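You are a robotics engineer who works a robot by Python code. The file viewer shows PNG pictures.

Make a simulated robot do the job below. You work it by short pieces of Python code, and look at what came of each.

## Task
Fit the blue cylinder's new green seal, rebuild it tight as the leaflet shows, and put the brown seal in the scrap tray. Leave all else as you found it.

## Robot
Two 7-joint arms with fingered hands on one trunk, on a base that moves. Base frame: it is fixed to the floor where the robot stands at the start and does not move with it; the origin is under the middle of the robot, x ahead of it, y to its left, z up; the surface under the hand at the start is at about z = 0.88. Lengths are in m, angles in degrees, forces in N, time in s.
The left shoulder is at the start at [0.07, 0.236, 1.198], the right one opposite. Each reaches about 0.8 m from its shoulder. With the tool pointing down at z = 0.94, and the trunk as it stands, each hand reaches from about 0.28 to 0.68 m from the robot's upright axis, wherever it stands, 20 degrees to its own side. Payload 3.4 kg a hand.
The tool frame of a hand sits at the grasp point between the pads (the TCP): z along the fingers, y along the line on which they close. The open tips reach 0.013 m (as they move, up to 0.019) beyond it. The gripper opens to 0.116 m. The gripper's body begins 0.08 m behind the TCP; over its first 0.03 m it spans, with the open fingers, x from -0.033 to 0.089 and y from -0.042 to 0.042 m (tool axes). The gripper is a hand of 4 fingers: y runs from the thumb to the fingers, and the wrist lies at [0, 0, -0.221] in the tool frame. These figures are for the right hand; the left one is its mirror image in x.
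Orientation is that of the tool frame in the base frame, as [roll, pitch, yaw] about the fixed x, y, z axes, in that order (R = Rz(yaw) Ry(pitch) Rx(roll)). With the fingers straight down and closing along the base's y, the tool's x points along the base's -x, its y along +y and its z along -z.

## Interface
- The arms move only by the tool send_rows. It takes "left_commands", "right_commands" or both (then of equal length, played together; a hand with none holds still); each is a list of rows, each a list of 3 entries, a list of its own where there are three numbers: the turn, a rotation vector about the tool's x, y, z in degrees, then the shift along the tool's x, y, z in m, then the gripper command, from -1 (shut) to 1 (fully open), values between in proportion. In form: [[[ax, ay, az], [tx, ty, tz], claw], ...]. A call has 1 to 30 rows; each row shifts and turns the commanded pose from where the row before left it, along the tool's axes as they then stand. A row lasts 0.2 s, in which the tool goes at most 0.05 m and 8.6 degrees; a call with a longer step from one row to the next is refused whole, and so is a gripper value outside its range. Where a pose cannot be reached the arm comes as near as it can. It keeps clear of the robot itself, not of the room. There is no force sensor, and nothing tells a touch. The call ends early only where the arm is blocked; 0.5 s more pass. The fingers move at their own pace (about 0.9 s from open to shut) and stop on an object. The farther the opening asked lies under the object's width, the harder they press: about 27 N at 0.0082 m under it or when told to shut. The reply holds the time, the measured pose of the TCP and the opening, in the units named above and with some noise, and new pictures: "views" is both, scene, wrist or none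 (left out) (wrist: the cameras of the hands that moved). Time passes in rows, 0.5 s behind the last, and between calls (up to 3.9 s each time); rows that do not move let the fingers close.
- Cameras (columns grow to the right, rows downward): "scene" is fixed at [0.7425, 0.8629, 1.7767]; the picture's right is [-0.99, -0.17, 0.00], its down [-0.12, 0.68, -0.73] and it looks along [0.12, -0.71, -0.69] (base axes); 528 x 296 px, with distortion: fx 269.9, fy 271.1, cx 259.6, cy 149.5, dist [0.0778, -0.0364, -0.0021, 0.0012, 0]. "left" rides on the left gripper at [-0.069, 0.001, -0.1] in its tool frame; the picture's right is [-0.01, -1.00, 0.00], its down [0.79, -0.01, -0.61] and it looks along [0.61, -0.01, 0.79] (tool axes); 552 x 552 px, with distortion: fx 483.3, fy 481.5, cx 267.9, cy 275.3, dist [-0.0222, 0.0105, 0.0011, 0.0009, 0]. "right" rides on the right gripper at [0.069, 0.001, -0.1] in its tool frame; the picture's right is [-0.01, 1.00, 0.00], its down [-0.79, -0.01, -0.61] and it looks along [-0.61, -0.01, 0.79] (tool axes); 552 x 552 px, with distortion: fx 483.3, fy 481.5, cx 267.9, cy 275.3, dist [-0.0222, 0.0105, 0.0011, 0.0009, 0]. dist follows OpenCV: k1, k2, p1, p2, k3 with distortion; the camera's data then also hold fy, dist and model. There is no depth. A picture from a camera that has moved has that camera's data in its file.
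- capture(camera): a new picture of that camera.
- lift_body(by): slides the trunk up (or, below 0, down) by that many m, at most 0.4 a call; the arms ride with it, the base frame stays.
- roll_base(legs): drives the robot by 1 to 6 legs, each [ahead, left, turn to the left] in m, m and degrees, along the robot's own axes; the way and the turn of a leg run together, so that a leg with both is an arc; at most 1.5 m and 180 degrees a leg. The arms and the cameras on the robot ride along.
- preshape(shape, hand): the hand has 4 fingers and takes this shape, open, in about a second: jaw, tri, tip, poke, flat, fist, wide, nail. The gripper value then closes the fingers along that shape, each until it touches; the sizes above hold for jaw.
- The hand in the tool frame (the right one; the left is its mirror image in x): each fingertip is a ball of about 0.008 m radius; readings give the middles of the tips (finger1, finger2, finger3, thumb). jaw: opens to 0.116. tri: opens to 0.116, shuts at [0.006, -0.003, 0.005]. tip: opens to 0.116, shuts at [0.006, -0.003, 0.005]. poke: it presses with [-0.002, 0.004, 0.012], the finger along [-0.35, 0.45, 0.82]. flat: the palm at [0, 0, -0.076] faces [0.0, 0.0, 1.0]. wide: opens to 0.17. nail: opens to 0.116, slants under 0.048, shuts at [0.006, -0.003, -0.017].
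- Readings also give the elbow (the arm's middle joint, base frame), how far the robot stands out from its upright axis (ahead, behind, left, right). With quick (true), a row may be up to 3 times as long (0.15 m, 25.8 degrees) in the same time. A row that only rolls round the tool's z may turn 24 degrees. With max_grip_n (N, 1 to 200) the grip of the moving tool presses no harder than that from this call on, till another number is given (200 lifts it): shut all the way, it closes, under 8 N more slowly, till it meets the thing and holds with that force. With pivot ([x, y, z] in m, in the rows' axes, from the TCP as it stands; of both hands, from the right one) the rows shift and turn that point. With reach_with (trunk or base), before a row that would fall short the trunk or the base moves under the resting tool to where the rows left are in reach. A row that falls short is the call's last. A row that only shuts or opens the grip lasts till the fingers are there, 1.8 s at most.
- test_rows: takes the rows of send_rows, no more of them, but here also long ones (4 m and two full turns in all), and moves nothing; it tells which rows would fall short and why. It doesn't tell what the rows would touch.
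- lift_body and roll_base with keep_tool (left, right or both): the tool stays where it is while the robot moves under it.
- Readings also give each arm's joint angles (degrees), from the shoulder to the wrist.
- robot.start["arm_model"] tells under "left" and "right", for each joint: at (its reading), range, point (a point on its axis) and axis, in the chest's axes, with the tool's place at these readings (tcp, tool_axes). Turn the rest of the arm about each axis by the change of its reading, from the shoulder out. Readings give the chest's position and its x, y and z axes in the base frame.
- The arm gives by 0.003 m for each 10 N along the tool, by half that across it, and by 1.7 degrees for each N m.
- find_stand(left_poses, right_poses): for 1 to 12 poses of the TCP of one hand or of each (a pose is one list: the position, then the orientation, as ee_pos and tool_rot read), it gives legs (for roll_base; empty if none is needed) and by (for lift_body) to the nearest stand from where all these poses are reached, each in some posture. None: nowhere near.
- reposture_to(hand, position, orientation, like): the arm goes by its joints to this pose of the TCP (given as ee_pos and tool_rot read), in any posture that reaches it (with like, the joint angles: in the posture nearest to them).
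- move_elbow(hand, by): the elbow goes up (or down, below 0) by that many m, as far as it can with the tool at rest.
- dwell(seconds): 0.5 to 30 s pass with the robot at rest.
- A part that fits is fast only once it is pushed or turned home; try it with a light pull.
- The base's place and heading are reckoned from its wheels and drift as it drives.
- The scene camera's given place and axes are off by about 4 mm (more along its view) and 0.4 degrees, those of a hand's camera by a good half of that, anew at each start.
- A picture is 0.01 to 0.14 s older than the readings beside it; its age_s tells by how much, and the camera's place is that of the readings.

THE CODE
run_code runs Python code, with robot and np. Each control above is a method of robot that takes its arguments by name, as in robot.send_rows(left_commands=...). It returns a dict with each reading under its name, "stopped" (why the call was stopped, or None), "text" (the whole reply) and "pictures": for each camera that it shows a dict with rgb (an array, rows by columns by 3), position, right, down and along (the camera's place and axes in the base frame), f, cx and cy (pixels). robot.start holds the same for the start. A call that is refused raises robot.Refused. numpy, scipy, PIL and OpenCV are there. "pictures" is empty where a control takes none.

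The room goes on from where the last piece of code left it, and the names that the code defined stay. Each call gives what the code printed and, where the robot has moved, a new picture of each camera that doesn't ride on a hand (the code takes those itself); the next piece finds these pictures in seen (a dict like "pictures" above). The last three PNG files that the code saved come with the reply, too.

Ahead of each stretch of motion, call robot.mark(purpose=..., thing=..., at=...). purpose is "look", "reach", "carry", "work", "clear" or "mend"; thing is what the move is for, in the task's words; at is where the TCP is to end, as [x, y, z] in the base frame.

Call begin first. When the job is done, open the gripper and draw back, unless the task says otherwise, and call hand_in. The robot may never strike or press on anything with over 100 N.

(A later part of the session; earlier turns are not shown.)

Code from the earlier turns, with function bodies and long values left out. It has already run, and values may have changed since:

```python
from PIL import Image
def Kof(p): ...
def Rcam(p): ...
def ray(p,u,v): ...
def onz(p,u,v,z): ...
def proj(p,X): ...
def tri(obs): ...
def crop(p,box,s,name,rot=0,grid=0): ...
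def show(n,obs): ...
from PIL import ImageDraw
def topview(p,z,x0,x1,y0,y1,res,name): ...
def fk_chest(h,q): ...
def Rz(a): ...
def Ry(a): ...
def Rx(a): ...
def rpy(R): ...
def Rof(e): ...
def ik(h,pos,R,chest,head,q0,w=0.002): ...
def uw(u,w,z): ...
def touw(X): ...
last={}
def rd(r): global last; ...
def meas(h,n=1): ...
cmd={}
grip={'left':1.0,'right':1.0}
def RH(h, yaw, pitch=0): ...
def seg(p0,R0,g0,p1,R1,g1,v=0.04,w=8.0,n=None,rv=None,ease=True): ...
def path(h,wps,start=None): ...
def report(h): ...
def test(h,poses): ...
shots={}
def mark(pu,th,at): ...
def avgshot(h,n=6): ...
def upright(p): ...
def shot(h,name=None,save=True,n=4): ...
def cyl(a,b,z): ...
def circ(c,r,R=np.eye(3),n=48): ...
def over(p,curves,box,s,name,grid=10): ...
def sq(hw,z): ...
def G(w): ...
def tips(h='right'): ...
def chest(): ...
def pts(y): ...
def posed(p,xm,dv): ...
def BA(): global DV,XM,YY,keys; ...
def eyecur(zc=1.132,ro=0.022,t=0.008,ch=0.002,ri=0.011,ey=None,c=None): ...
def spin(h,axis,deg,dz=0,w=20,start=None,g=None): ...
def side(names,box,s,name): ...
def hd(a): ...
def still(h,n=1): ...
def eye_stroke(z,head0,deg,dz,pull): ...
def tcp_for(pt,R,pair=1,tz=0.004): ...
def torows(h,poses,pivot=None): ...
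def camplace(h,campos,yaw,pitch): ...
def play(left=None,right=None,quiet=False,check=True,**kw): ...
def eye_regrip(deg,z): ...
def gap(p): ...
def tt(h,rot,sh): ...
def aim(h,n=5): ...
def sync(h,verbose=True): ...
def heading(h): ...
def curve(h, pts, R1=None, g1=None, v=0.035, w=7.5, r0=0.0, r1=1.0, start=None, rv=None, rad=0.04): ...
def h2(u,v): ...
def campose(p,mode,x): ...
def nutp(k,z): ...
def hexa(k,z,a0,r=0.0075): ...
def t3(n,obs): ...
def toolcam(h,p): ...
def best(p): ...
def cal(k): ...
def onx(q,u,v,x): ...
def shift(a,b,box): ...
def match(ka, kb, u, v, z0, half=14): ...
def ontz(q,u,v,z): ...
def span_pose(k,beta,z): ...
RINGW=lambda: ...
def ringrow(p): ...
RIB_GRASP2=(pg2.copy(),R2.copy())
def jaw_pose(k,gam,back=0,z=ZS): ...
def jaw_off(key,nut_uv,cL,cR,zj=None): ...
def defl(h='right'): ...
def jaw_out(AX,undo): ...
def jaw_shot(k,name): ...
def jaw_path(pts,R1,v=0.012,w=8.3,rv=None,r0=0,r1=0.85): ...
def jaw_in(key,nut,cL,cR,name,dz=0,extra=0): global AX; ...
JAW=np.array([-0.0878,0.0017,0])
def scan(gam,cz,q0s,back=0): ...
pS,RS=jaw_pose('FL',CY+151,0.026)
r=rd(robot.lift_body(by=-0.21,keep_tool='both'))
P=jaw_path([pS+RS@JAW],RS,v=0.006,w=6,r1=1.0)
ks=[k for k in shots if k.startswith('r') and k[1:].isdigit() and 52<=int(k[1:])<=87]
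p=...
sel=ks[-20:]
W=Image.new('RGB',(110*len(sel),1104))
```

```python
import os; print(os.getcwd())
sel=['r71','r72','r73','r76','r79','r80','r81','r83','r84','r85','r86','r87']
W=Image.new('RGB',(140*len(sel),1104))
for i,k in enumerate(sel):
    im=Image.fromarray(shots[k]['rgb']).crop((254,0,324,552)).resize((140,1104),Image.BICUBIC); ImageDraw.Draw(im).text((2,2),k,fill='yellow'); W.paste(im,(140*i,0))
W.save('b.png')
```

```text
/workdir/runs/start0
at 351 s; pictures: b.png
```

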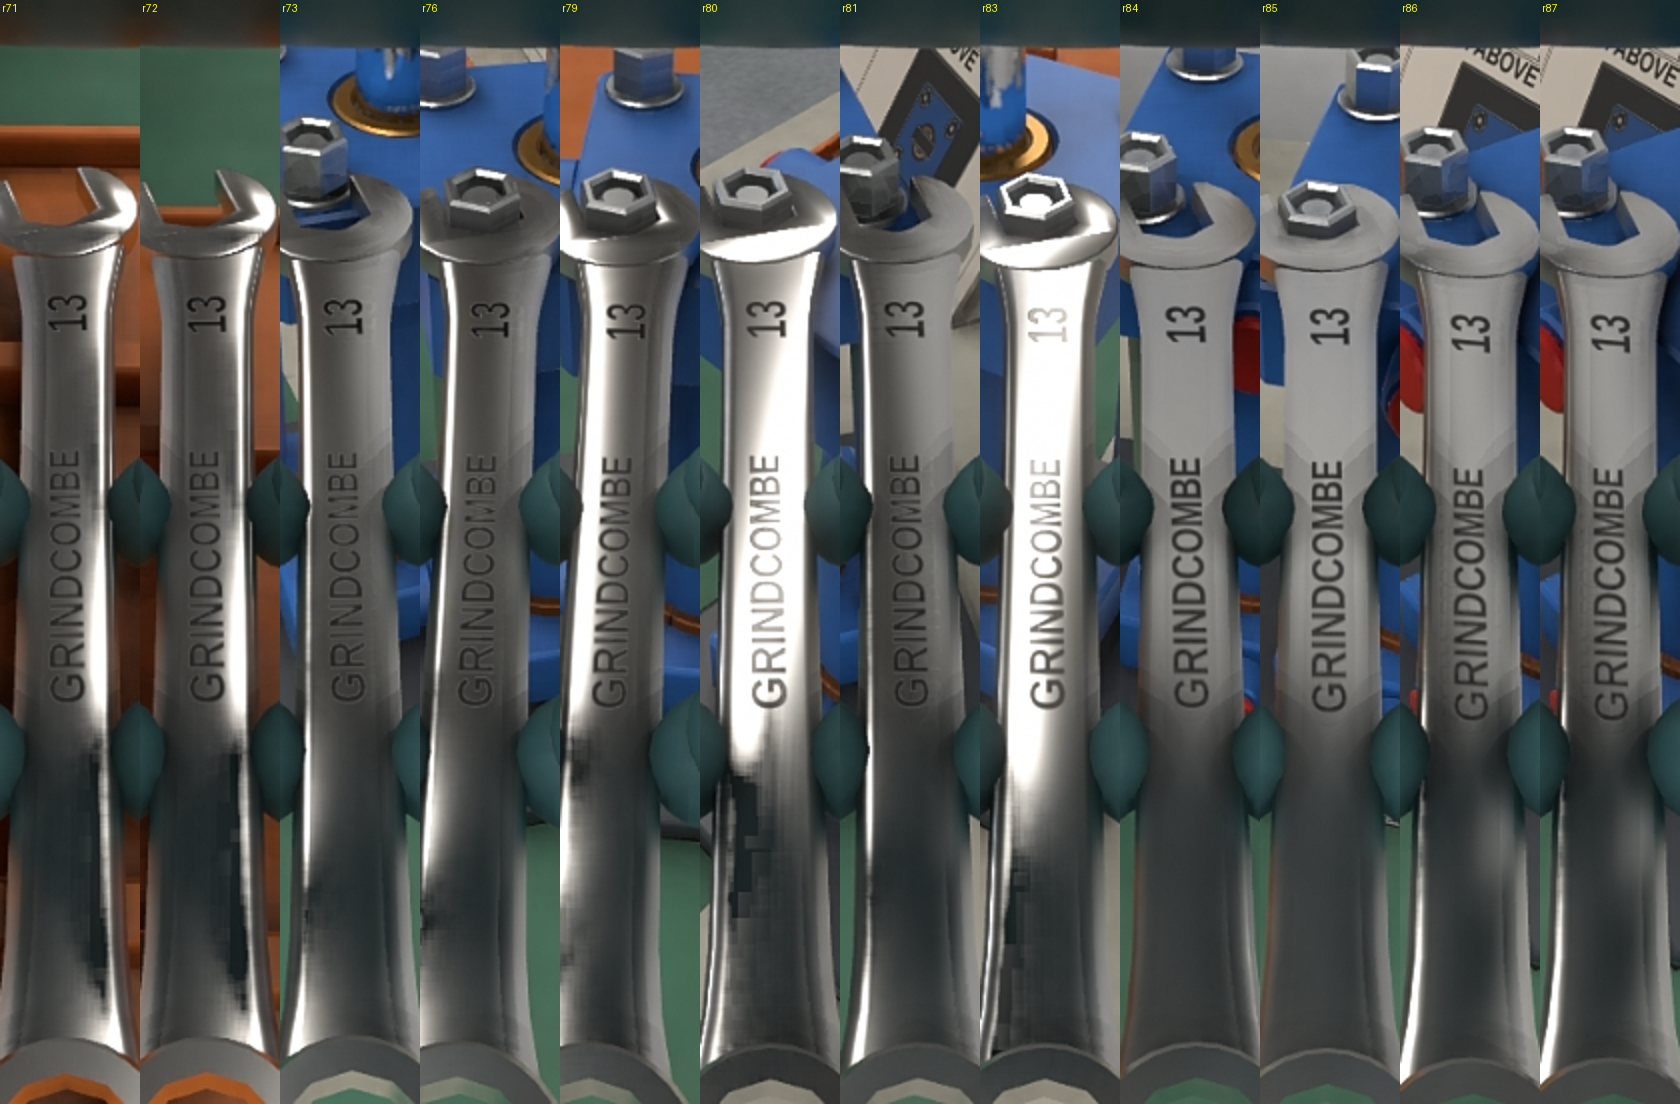

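```python
for k in ['l%d'%i for i in range(25,40)]:
    p=shots[k]; T=np.array(p['tips'])*1000
    print(k,p['tcp'].round(4),'y',T[:,1].round(1),'z',T[:,2].round(1))
side(['l29','l30','l31'],(150,90,410,552),2,'a.png'); side(['l33','l34','l35'],(150,90,410,552),2,'b.png')
```

```text
l25 [ 0.6592 -0.0606  1.0751] y [ 65.7  65.8 -65.8 -66.8] z [4.8 4.8 4.8 4.4]
l26 [ 0.6589 -0.0608  1.0752] y [ 65.7  65.8 -65.8 -66.8] z [4.8 4.8 4.8 4.4]
l27 [ 0.6578 -0.0617  1.0751] y [ 65.7  65.8 -65.8 -66.8] z [4.8 4.8 4.8 4.4]
l28 [ 0.6586 -0.0617  1.0744] y [ 65.7  65.8 -65.8 -66.8] z [4.8 4.8 4.8 4.4]
l29 [0.8595 0.4326 0.9718] y [ 23.2  22.6 -23.3 -22.6] z [-18.3 -16.9 -17.2 -16.3]
l30 [0.8921 0.4288 0.8967] y [ 18.9  18.9 -18.8 -18.6] z [-17.4 -16.9 -17.  -17.3]
l31 [0.8918 0.4284 0.8782] y [ 18.9  18.9 -19.4 -19.2] z [-17.4 -16.9 -17.7 -17.6]
l32 [0.8923 0.4285 0.8782] y [ 12.   11.9 -11.9 -14.2] z [-17.5 -16.6 -16.9 -17.1]
l33 [0.8932 0.4294 0.9101] y [  9.2  10.  -10.9  -9.8] z [-19.  -18.4 -18.7 -17.4]
l34 [0.6689 0.1621 0.9154] y [10.2  6.8 -6.9 -9.8] z [-17.8 -19.6 -20.  -17.4]
l35 [0.6705 0.1689 0.8928] y [10.2  6.8 -6.9 -9.8] z [-17.8 -19.6 -20.  -19.3]
l36 [0.6704 0.1694 0.889 ] y [ 7.   6.  -6.9 -6.6] z [-19.  -19.9 -20.  -19.8]
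l37 [0.6699 0.1691 0.9309] y [ 19.1  19.6 -19.2 -18.8] z [-17.2 -18.1 -16.6 -15.7]
l38 [0.7737 0.383  0.9995] y [ 37.8  37.8 -37.6 -38.6] z [-6.1 -7.2 -7.6 -5.5]
l39 [ 0.6591 -0.0727  1.0719] y [ 65.4  66.3 -66.  -65.7] z [5.  5.2 4.8 3.4]
at 351 s; pictures: a.png, b.png
```

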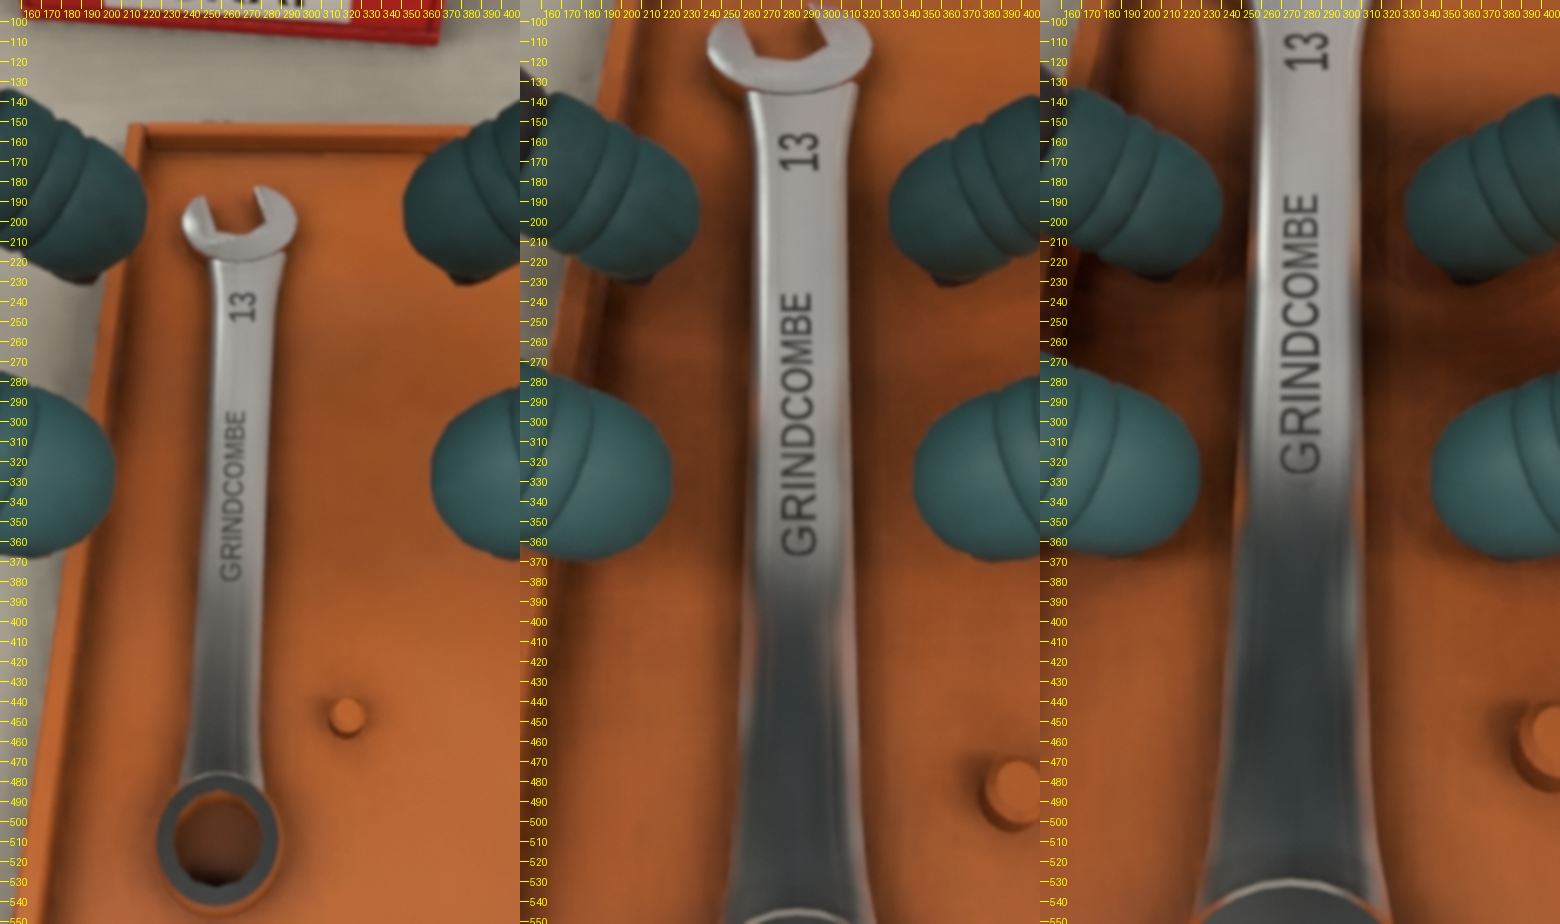

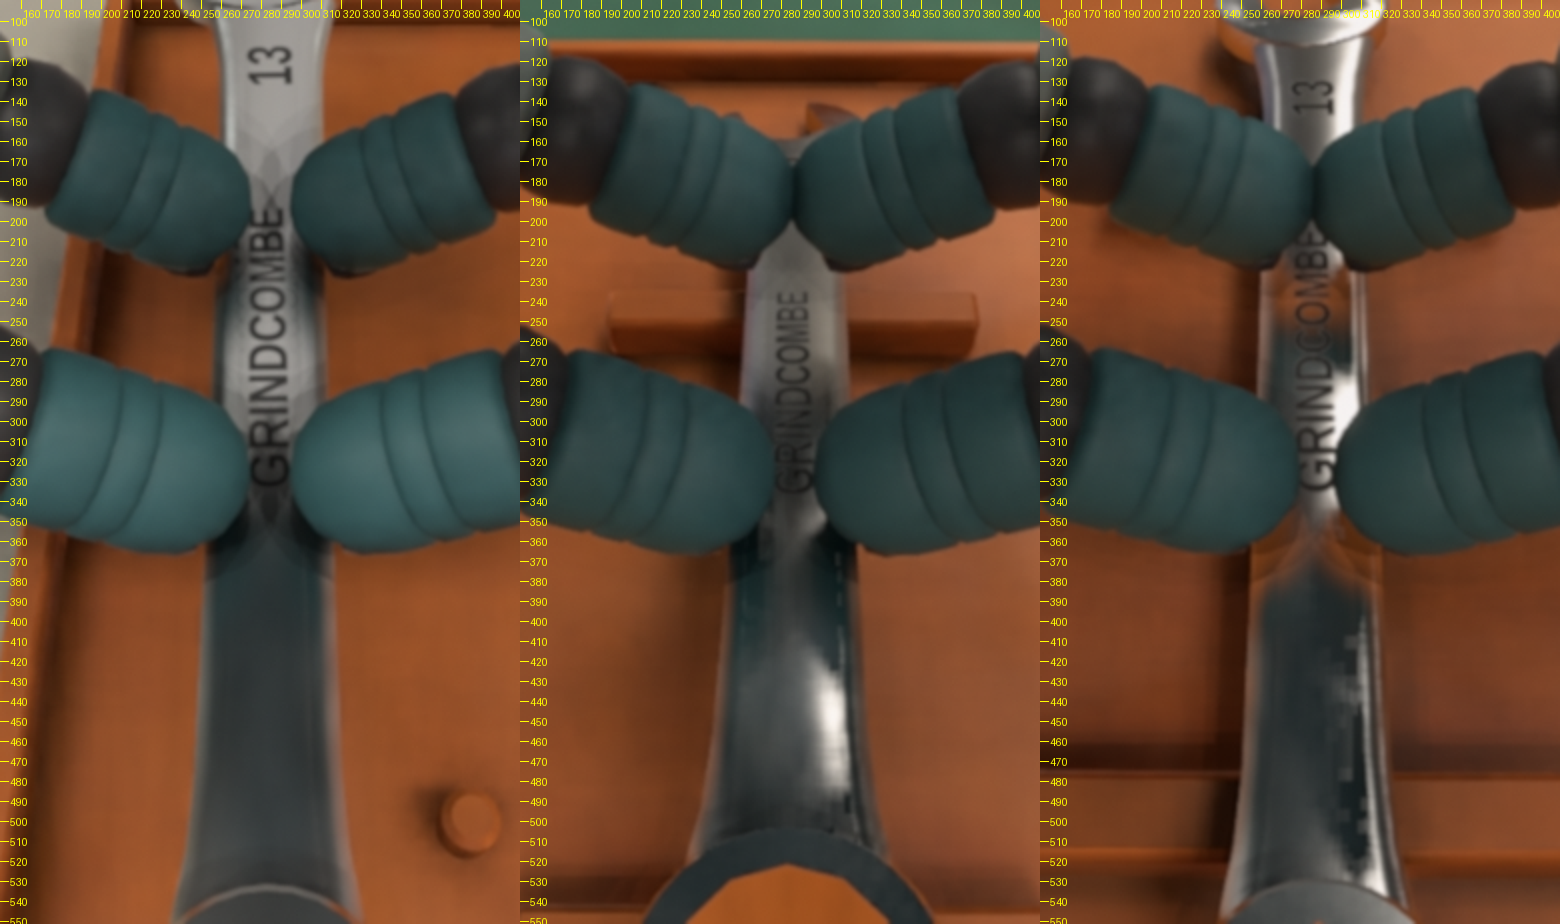

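```python
shots['l47']['aim']=cmd['left']
crop(shots['l47'],(360,255,500,305),9,'a.png',grid=10); crop(shots['r88'],(210,470,410,552),6,'b.png',grid=10)
```

```text
at 351 s; pictures: a.png, b.png
```

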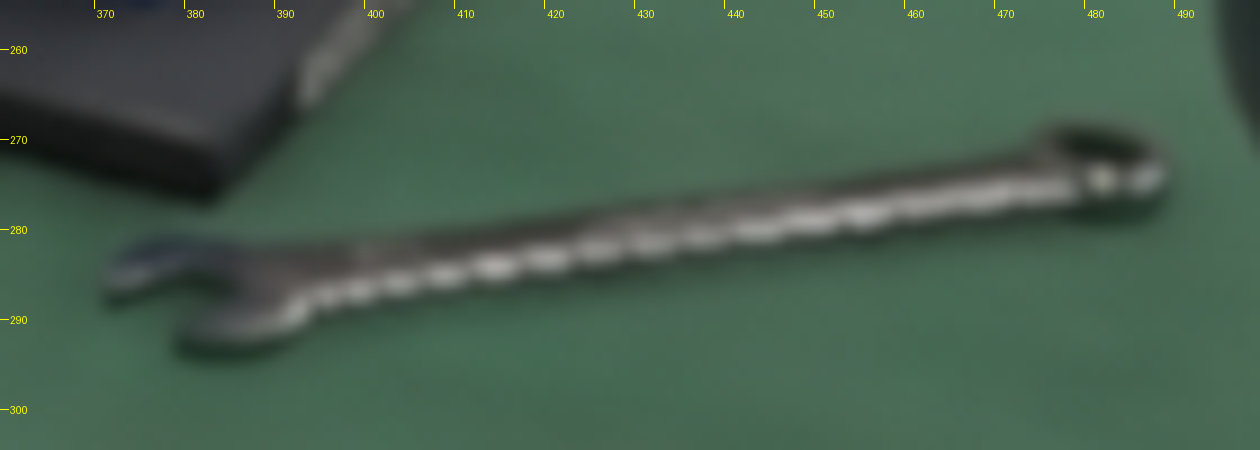

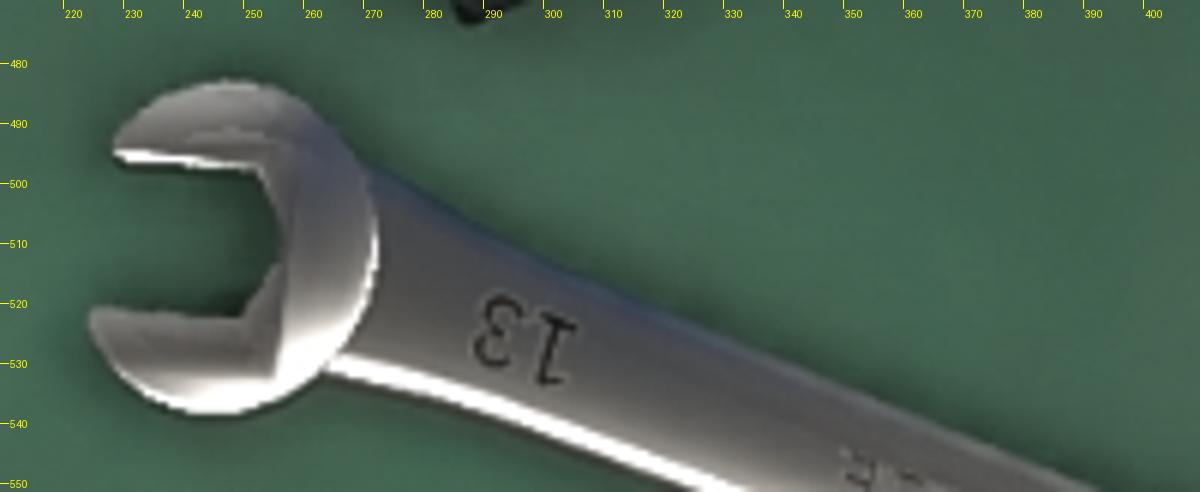

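```python
q=cal('r88'); zt=0.8855
j=(onz(q,252.5,497,zt)+onz(q,250,522,zt))/2; tipm=(onz(q,229,494.5,zt)+onz(q,225,521.5,zt))/2
dj=(tipm-j)/np.linalg.norm(tipm-j); jc=j+0.00375*dj
s1=onz(q,297,526,zt); s2=onz(q,359,550,zt)
print(jc.round(4),np.degrees(np.arctan2(dj[1],dj[0])),np.degrees(np.arctan2(*(s1-s2)[[1,0]])))
ql=cal('l47'); rc=onz(ql,481.5,271,0.8875); jl=onz(ql,381.5,286,zt); print(rc.round(4),jl.round(4),np.linalg.norm(rc-jl),np.degrees(np.arctan2(*(jl-rc)[[1,0]])))
print(t3('jaw',[('r88',2*247.5,2*509),('l47',2*381.5,2*286)]))
SPH=np.degrees(np.arctan2(*(jl-rc)[[1,0]])); g0=jc-0.083*hd(SPH)
print(g0.round(4),touw(g0))
ch=np.array(last['chest position']); q0=np.array(last['right_joint angles'])
for nm,p,R in (('pick',[g0[0],g0[1],0.872],RH('right',SPH)),('ribs',[0.668,0.163,0.89],RH('right',71.4))):
    for qq in (q0,[90,60,-90,100,-90,90,80]):
        q_,e,ea=ik('right',p,R,ch,-20.9,np.array(qq,float)); print(nm,q_.round(0),round(e*1000,1),round(ea,1))
print(RIB_GRASP2)
```

```text
[ 0.6861 -0.0763  0.8855] 36.36170747353258 20.007183383651675
[ 0.5456 -0.1335  0.8875] [ 0.6881 -0.0787  0.8855] 0.1526741287111843 21.04998059428981
jaw [ 0.6868 -0.0777  0.8858] [0.667 0.181 0.886] [[-1.8, -2.8], [1.3, 0.5]]
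[ 0.68681576 -0.07770116  0.88582586]
[ 0.6086 -0.1061  0.8855] [0.6049638  0.12540388 0.8855    ]
pick [ 119.   30. -121.  104.  -68.   70.  112.] 0.0 0.0
pick [ 92.  36. -89. 104. -88.  91. 116.] 0.0 0.0
ribs [103. -19. -99.  60. -73.  85.  75.] 0.0 0.0
ribs [ 94. -18. -88.  60. -86.  92.  76.] 0.0 0.0
(array([0.66600948, 0.18098553, 0.9008    ]), array([[ 0.3067333,  0.9517955,  0.       ],
       [ 0.9517955, -0.3067333,  0.       ],
       [ 0.       ,  0.       , -1.       ]]))
at 351 s; pictures: none, as the robot has not moved
```

```python
g0=np.array([0.6868,-0.0775,0])-0.074*hd(SPH)
mark('mend','fallen spanner',g0+[0,0,0.873])
rd(robot.preshape(shape='nail',hand='right')); grip['right']=1.0; sync('right')
P=curve('right',[[0.625,-0.085,1.06],g0+[0,0,0.98],g0+[0,0,0.895]],RH('right',SPH),G(0.024),v=0.03,r1=0.7)
play(right=P); sync('right',False); p=shot('right','r89'); p['aim']=cmd['right']; tips()
```

```text
sync right drift [ 0.2 -0.1  0.1] [-0.01 -0.   -0.01] meas-aim [-0.5  0.1  1. ]
right pos [ 0.6172 -0.1031  0.8949] err mm [-0.5  1.  -0.1] deg [-0.2  0.5 -0.1] w 0.0235 q [118.8, 29.2, -116.8, 101.6, -67.1, 74.8, 111.6] t 355.7
[[0.0191, 0.0211, -0.0171], [-0.0192, 0.0201, -0.017], [-0.0197, -0.02, -0.0164], [0.0196, -0.0199, -0.0169]]
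at 356 s; pictures: scene, r89.png
```

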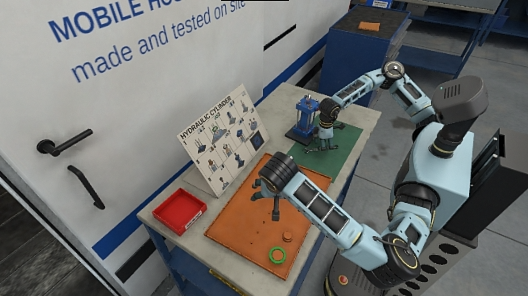

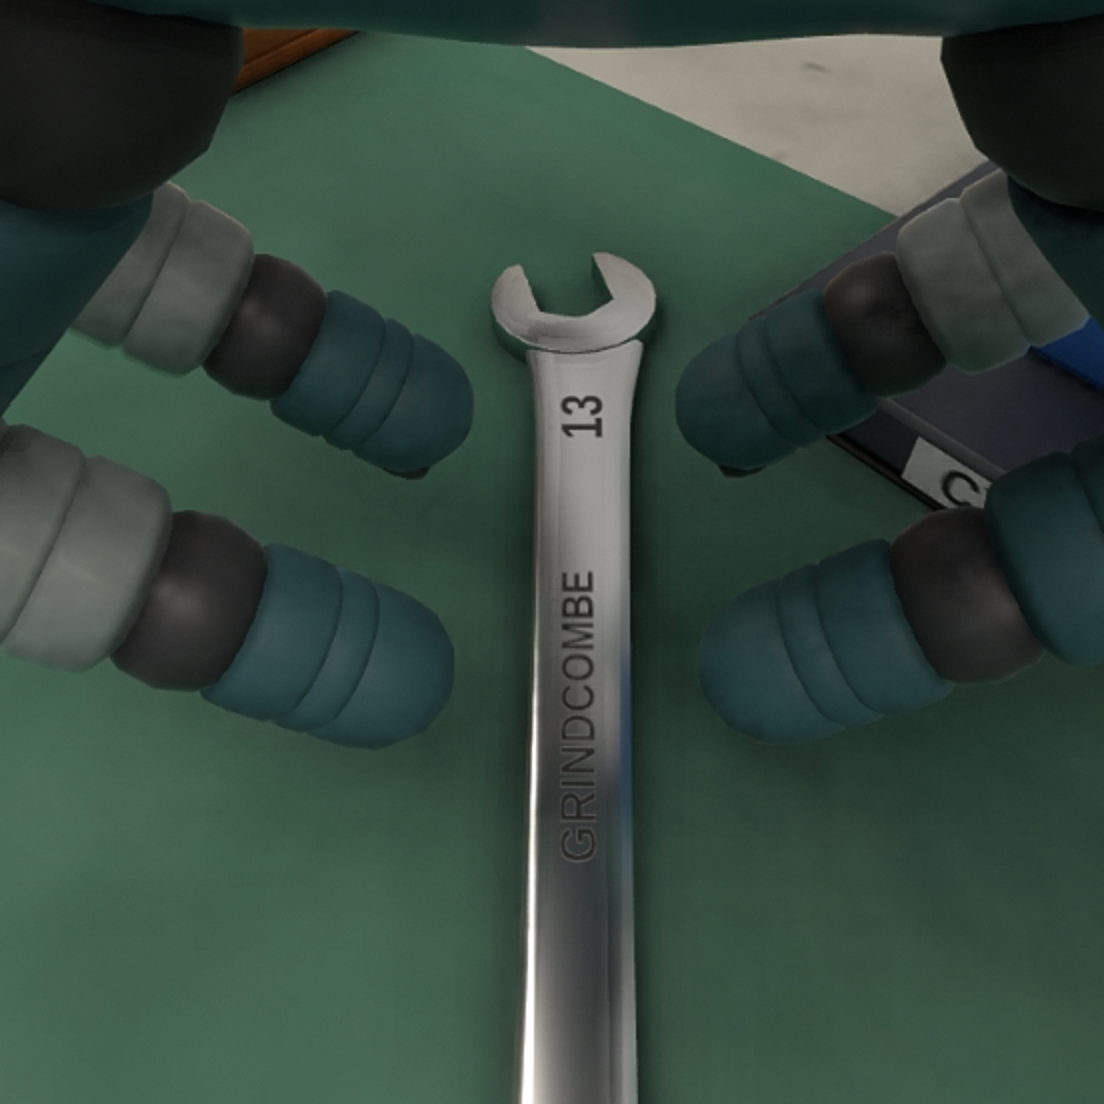

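```python
p0,R0=cmd['right']; p1=p0+R0@[0,0.0006,0]; R1=Rz(-0.5)@R0
play(right=path('right',[dict(p=[p1[0],p1[1],0.879],R=R1,n=2),dict(p=[p1[0],p1[1],0.872],n=2)])); tips(); sync('right'); p=shot('right','r90'); p['aim']=cmd['right']
```

```text
right pos [ 0.6167 -0.1019  0.8716] err mm [-0.6  1.8 -0.4] deg [ 0.  -0.  -0.1] w 0.0235 q [116.7, 29.1, -118.2, 102.3, -69.6, 72.0, 112.9] t 357.0
[[0.0191, 0.0211, -0.0171], [-0.0192, 0.0201, -0.017], [-0.0197, -0.02, -0.0164], [0.0196, -0.0199, -0.0169]]
sync right drift [ 0. -0. -0.] [ 0.   -0.   -0.01] meas-aim [-0.6  1.8 -0.4]
at 357 s; pictures: scene, r90.png
```

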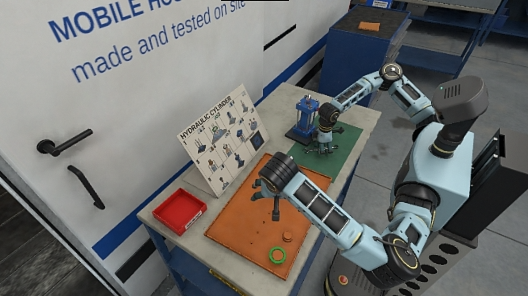

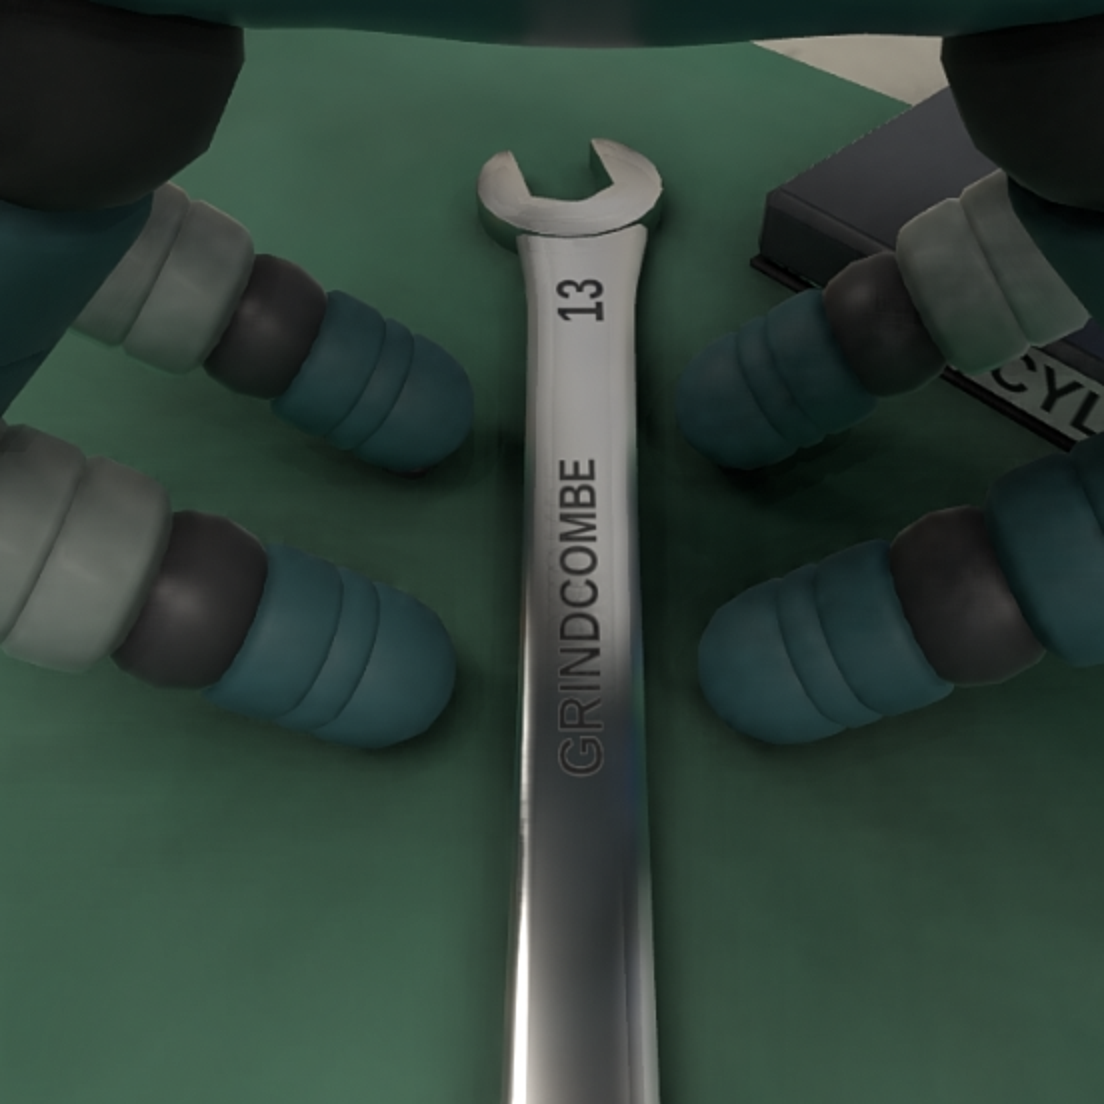

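```python
p0,R0=cmd['right']; RB=np.array([0.670,0.1655,0]); R1=RH('right',71.4)
P=path('right',[dict(p=p0-[0,0,0.001],n=1),dict(g=-1,n=1),dict(p=p0+[0,0,0.006],n=1),dict(p=p0+[0,0,0.014],n=1),dict(p=p0+[0,0,0.022],n=1)])
P2=curve('right',[p0+[0,0.03,0.032],RB+[0,-0.015,0.903],RB+[0,0,0.887]],R1,v=0.035,r0=0.05,r1=0.85,start=P[-1],rad=0.015)
print(len(P2)); test('right',P+P2)
play(right=P,max_grip_n=5); tips(); p=shot('right','r91',n=1)
Ty=np.abs(np.array(last['right_fingertips'])[:,1])
if Ty.min()>0.0078:
    mark('mend','spanner to the ribs',RB+[0,0,0.887]); play(right=P2); tips(); p=shot('right','r92',n=1)
```

```text
11
every row is in reach
right fingertips at the last pose, as now bent (base frame): [[0.645, 0.154, 0.904], [0.657, 0.19, 0.904], [0.695, 0.178, 0.904], [0.683, 0.142, 0.904]]
right pos [ 0.6164 -0.1044  0.8935] err mm [-0.9 -0.7 -0.5] deg [-0.2  0.2 -0. ] w 0.0 q [118.5, 29.5, -116.6, 101.9, -67.6, 74.7, 112.2] t 359.0
[[0.0183, 0.0067, -0.0167], [-0.0189, 0.0071, -0.0166], [-0.0187, -0.0071, -0.0169], [0.0184, -0.007, -0.0169]]
at 359 s; pictures: scene, r91.png
```

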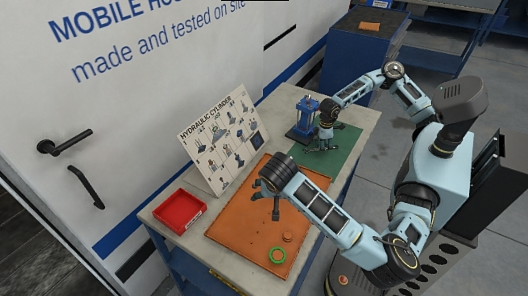

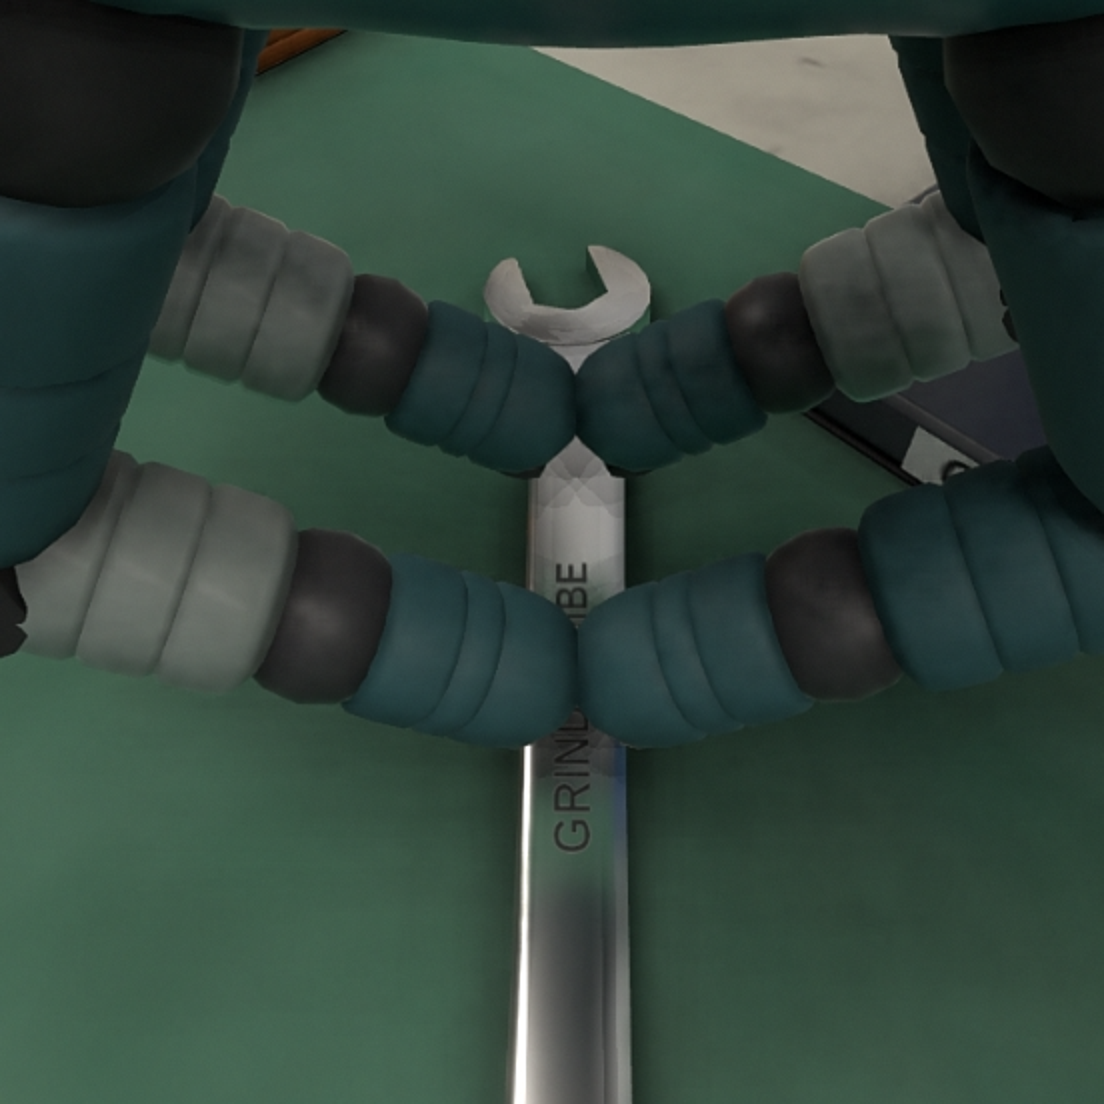

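```python
def tlen(h,k,a,b,z):
    q=toolcam(h,shots[k]); return ontz(q,*a,z),ontz(q,*b,z)
from scipy.optimize import brentq
obs={'r89':('right',(289.5,286),(289.5,431.5)),'r90':('right',(288.5,230),(290.5,388.5)),'r91':('right',(286,281.5),(286,426.5)),
     'l30':('left',(288.5,236.5),(289,368)),'l31':('left',(281,187.5),(280,327.5)),'l33':('left',(284,193.5),(284,333)),'r72':('right',(287,226),(287.5,351))}
for L in (0.0375,0.038,0.0385):
  print('L',L)
  for k,(h,a,b) in obs.items():
    z=brentq(lambda z:np.linalg.norm(np.subtract(*tlen(h,k,a,b,z)))-L,-0.05,0.05); print(' ',k,round(z*1000,1),'world',(best(shots[k])[0][2]-z).round(4),'tcp',best(shots[k])[0][2].round(4),tlen(h,k,a,b,z)[0].round(4))
```

```text
L 0.0375
  r89 0.4 world 0.8944 tcp 0.8948 [-0.0059 -0.0004  0.0004]
  r90 -20.0 world 0.8919 tcp 0.8719 [-0.0066  0.0001 -0.02  ]
  r91 -0.5 world 0.8946 tcp 0.894 [-0.0066  0.0005 -0.0005]
  l30 -6.8 world 0.9034 tcp 0.8966 [ 0.015   0.0005 -0.0068]
  l31 -24.2 world 0.9016 tcp 0.8774 [ 0.0144 -0.0014 -0.0242]
  l33 -22.5 world 0.932 tcp 0.9096 [ 0.0143 -0.0007 -0.0225]
  r72 -4.3 world 0.9251 tcp 0.9208 [-0.0223  0.0001 -0.0043]
L 0.038
  r89 1.7 world 0.8931 tcp 0.8948 [-0.0069 -0.0004  0.0017]
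  r90 -19.0 world 0.8909 tcp 0.8719 [-0.0075  0.     -0.019 ]
  r91 0.8 world 0.8932 tcp 0.894 [-0.0076  0.0005  0.0008]
  l30 -5.6 world 0.9022 tcp 0.8966 [ 0.0161  0.0005 -0.0056]
  l31 -23.2 world 0.9006 tcp 0.8774 [ 0.0156 -0.0014 -0.0232]
  l33 -21.4 world 0.931 tcp 0.9096 [ 0.0154 -0.0007 -0.0214]
  r72 -3.0 world 0.9238 tcp 0.9208 [-0.0235  0.0001 -0.003 ]
L 0.0385
  r89 3.1 world 0.8917 tcp 0.8948 [-0.0078 -0.0004  0.0031]
  r90 -17.9 world 0.8898 tcp 0.8719 [-0.0085  0.     -0.0179]
  r91 2.1 world 0.8919 tcp 0.894 [-0.0086  0.0005  0.0021]
  l30 -4.3 world 0.9009 tcp 0.8966 [ 0.0172  0.0005 -0.0043]
  l31 -22.2 world 0.8996 tcp 0.8774 [ 0.0167 -0.0014 -0.0222]
  l33 -20.4 world 0.93 tcp 0.9096 [ 0.0165 -0.0007 -0.0204]
  r72 -1.8 world 0.9226 tcp 0.9208 [-0.0247  0.     -0.0018]
at 359 s; pictures: none, as the robot has not moved
```

```python
p0,R0=cmd['right']
mark('mend','fallen spanner',[p0[0],p0[1],0.868])
play(right=path('right',[dict(g=G(0.024),p=[p0[0],p0[1],0.888],n=2),dict(p=[p0[0],p0[1],0.874],n=2),dict(p=[p0[0],p0[1],0.868],n=2)])); tips(); sync('right'); p=shot('right','r92',save=False); p['aim']=cmd['right']
side(['r90','r92'],(150,50,430,420),3,'a.png')
```

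```text
right pos [ 0.6173 -0.1041  0.8706] err mm [ 0.  -0.4  2.6] deg [-0.2 -0.1  0.1] w 0.0249 q [116.3, 29.1, -118.0, 102.3, -70.0, 72.1, 113.0] t 360.8
[[0.0187, 0.0188, -0.018], [-0.0191, 0.0197, -0.0178], [-0.019, -0.0197, -0.0179], [0.0196, -0.0198, -0.0175]]
sync right drift [-0.1  0.3 -0. ] [0. 0. 0.] meas-aim [ 0.1 -0.8  2.6]
at 361 s; pictures: scene, a.png
```

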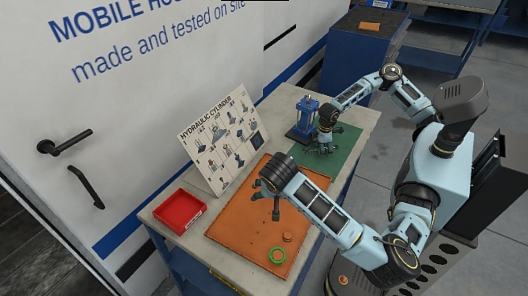

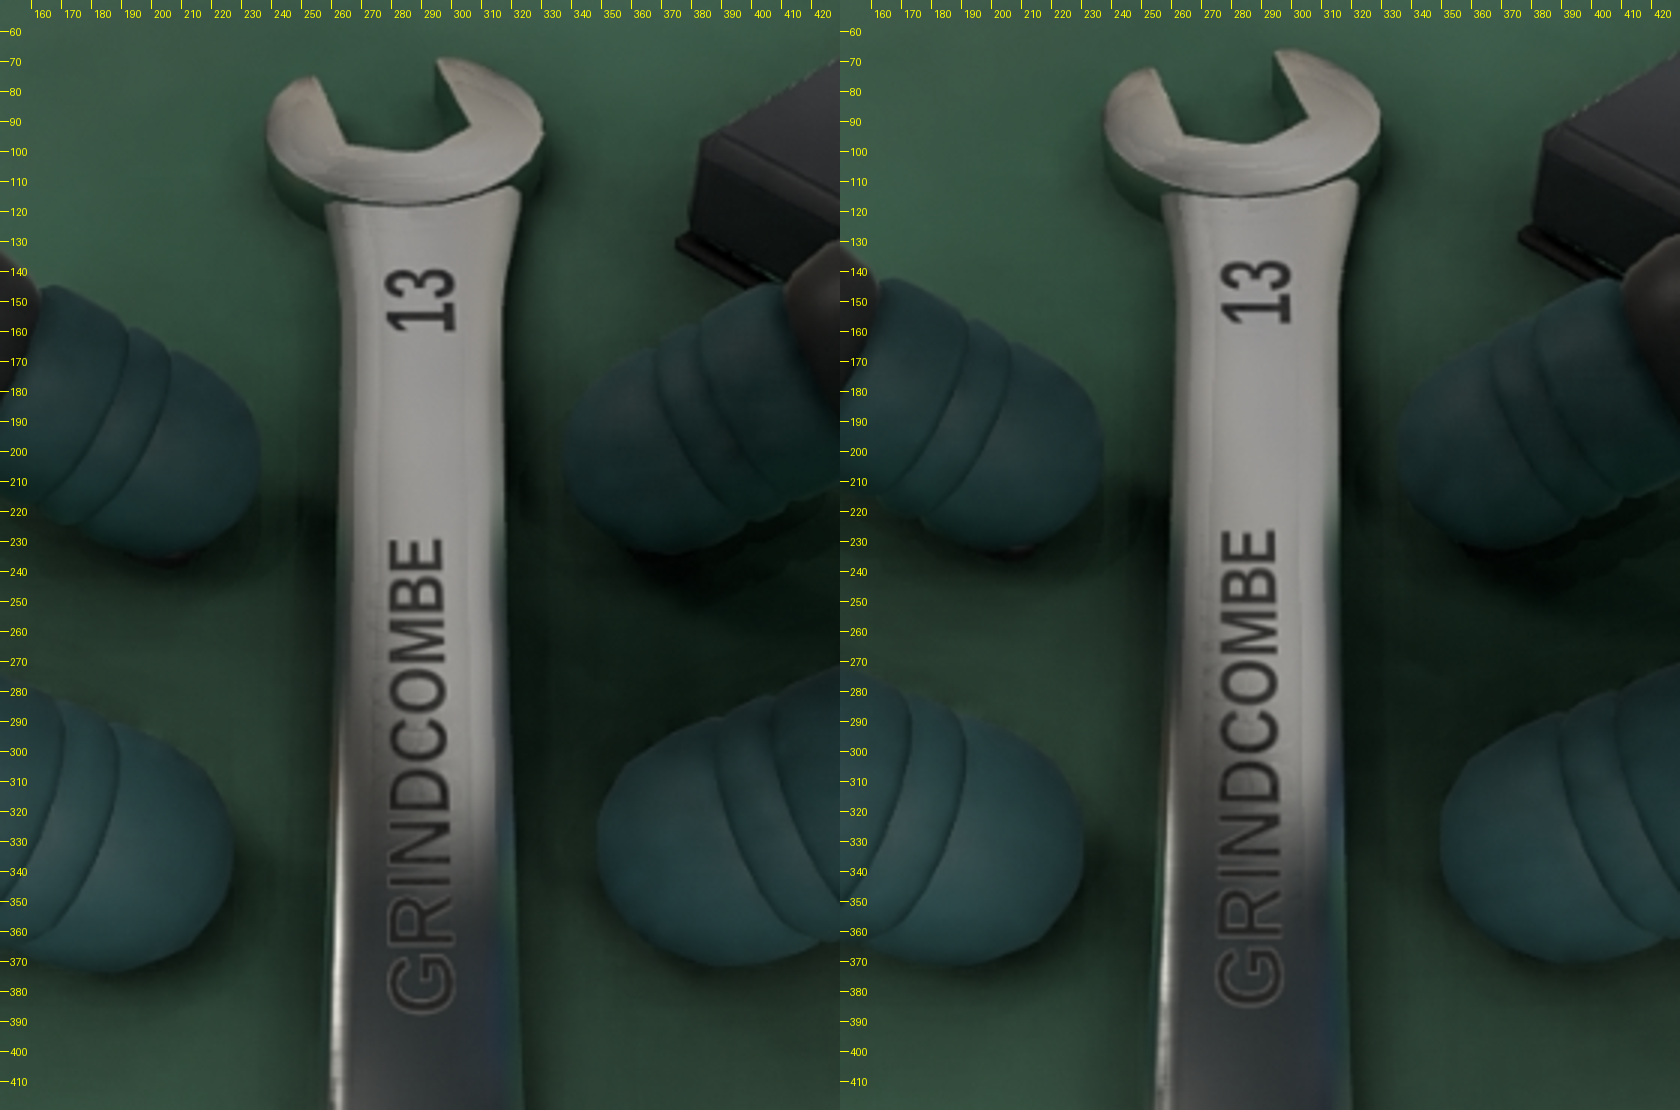

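```python
p0,R0=cmd['right']
play(right=path('right',[dict(p=[p0[0],p0[1],0.8695],n=1),dict(g=-1,n=4)][:1])+[(np.array([p0[0],p0[1],0.8695]),R0,-1.0)]*4,max_grip_n=6); tips(); p=shot('right','r93',n=2)
```

```text
right pos [ 0.6163 -0.1026  0.8705] err mm [-0.9  0.7  1. ] deg [-0.1  0.1  0.1] w 0.009 q [116.2, 29.1, -118.0, 102.2, -70.0, 72.1, 112.8] t 362.3
[[0.0188, 0.012, -0.0194], [-0.0193, 0.0117, -0.0185], [-0.0188, -0.0124, -0.0188], [0.0193, -0.0107, -0.0178]]
at 362 s; pictures: scene, r93.png
```

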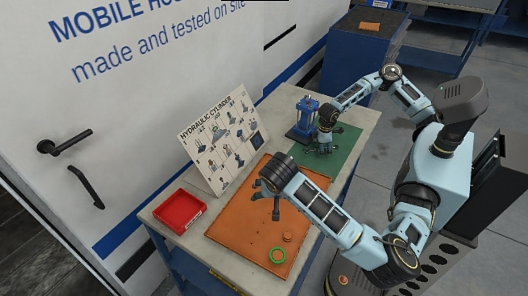

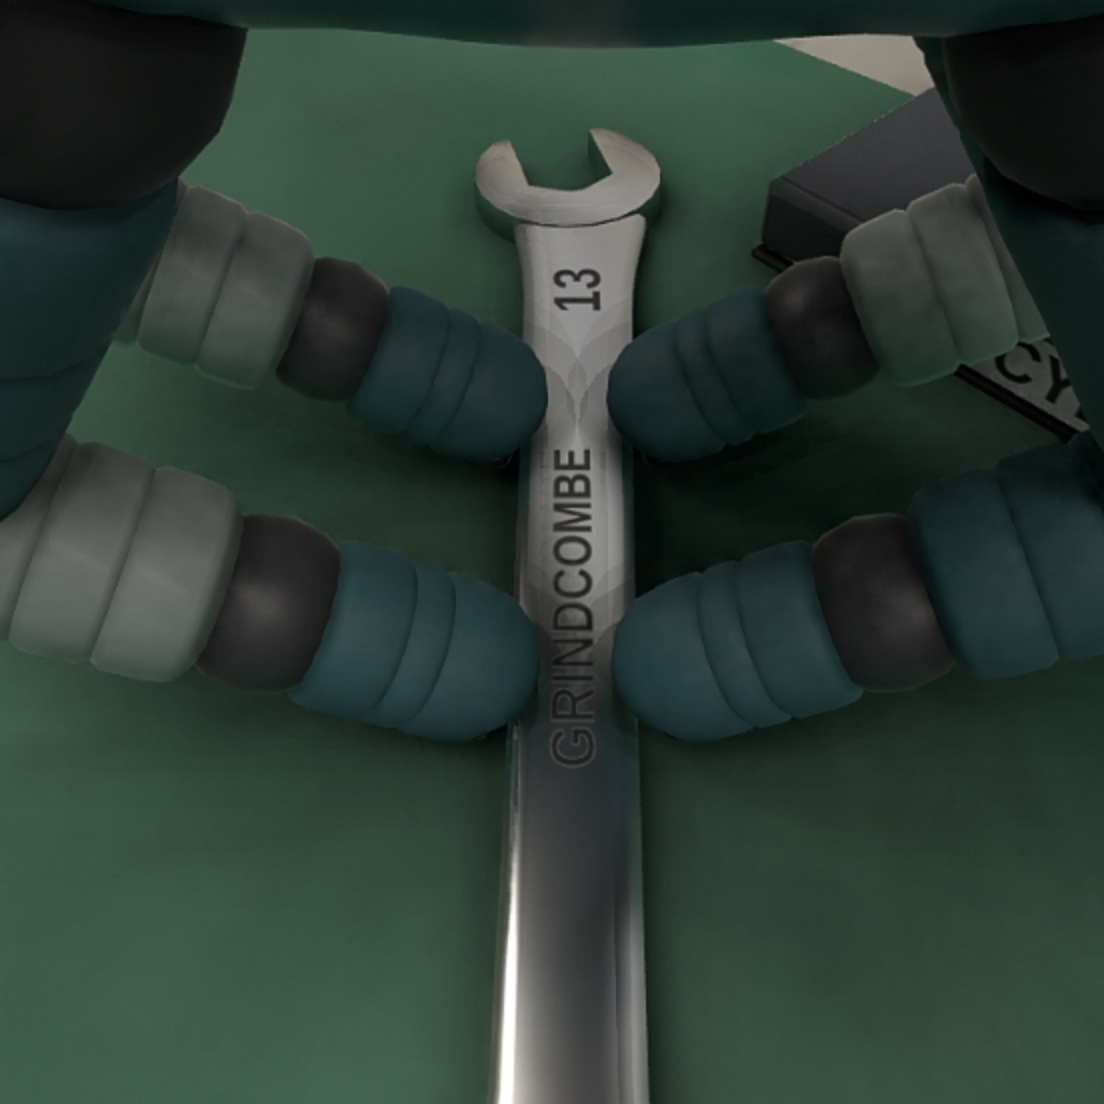

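```python
p0,R0=cmd['right']
P=[(p0+[0,0,d],R0,-1.0) for d in (0.0015,0.003,0.005,0.009,0.016,0.024)]
P2=curve('right',[p0+[0,0.03,0.034],RB+[0,-0.015,0.903],RB+[0,0,0.887]],R1:=RH('right',71.4),v=0.035,r0=0.05,r1=0.85,start=P[-1],rad=0.015)
play(right=P); tips(); p=shot('right','r94',n=1)
Ty=np.abs(np.array(last['right_fingertips'])[:,1])
if Ty.min()>0.008:
    mark('mend','spanner to the ribs',RB+[0,0,0.887]); play(right=P2); tips(); p=shot('right','r95',n=1)
```

```text
right pos [ 0.6167 -0.1035  0.8926] err mm [-0.5 -0.2 -0.9] deg [-0.1  0.1 -0. ] w 0.0064 q [118.2, 29.7, -116.3, 102.1, -68.0, 74.8, 112.4] t 364.0
[[0.019, 0.0106, -0.0191], [-0.0194, 0.0099, -0.017], [-0.0188, -0.0102, -0.0184], [0.0192, -0.0095, -0.0184]]
right pos [0.6709 0.1658 0.8883] err mm [0.9 0.3 1.3] deg [-0.3  0.1 -0. ] w 0.0058 q [106.8, -20.9, -103.9, 58.6, -66.2, 82.0, 73.6] t 366.8
[[0.0186, 0.0099, -0.0175], [-0.0193, 0.0104, -0.0188], [-0.0188, -0.0102, -0.0184], [0.0194, -0.0103, -0.018]]
at 367 s; pictures: scene, r94.png, r95.png
```

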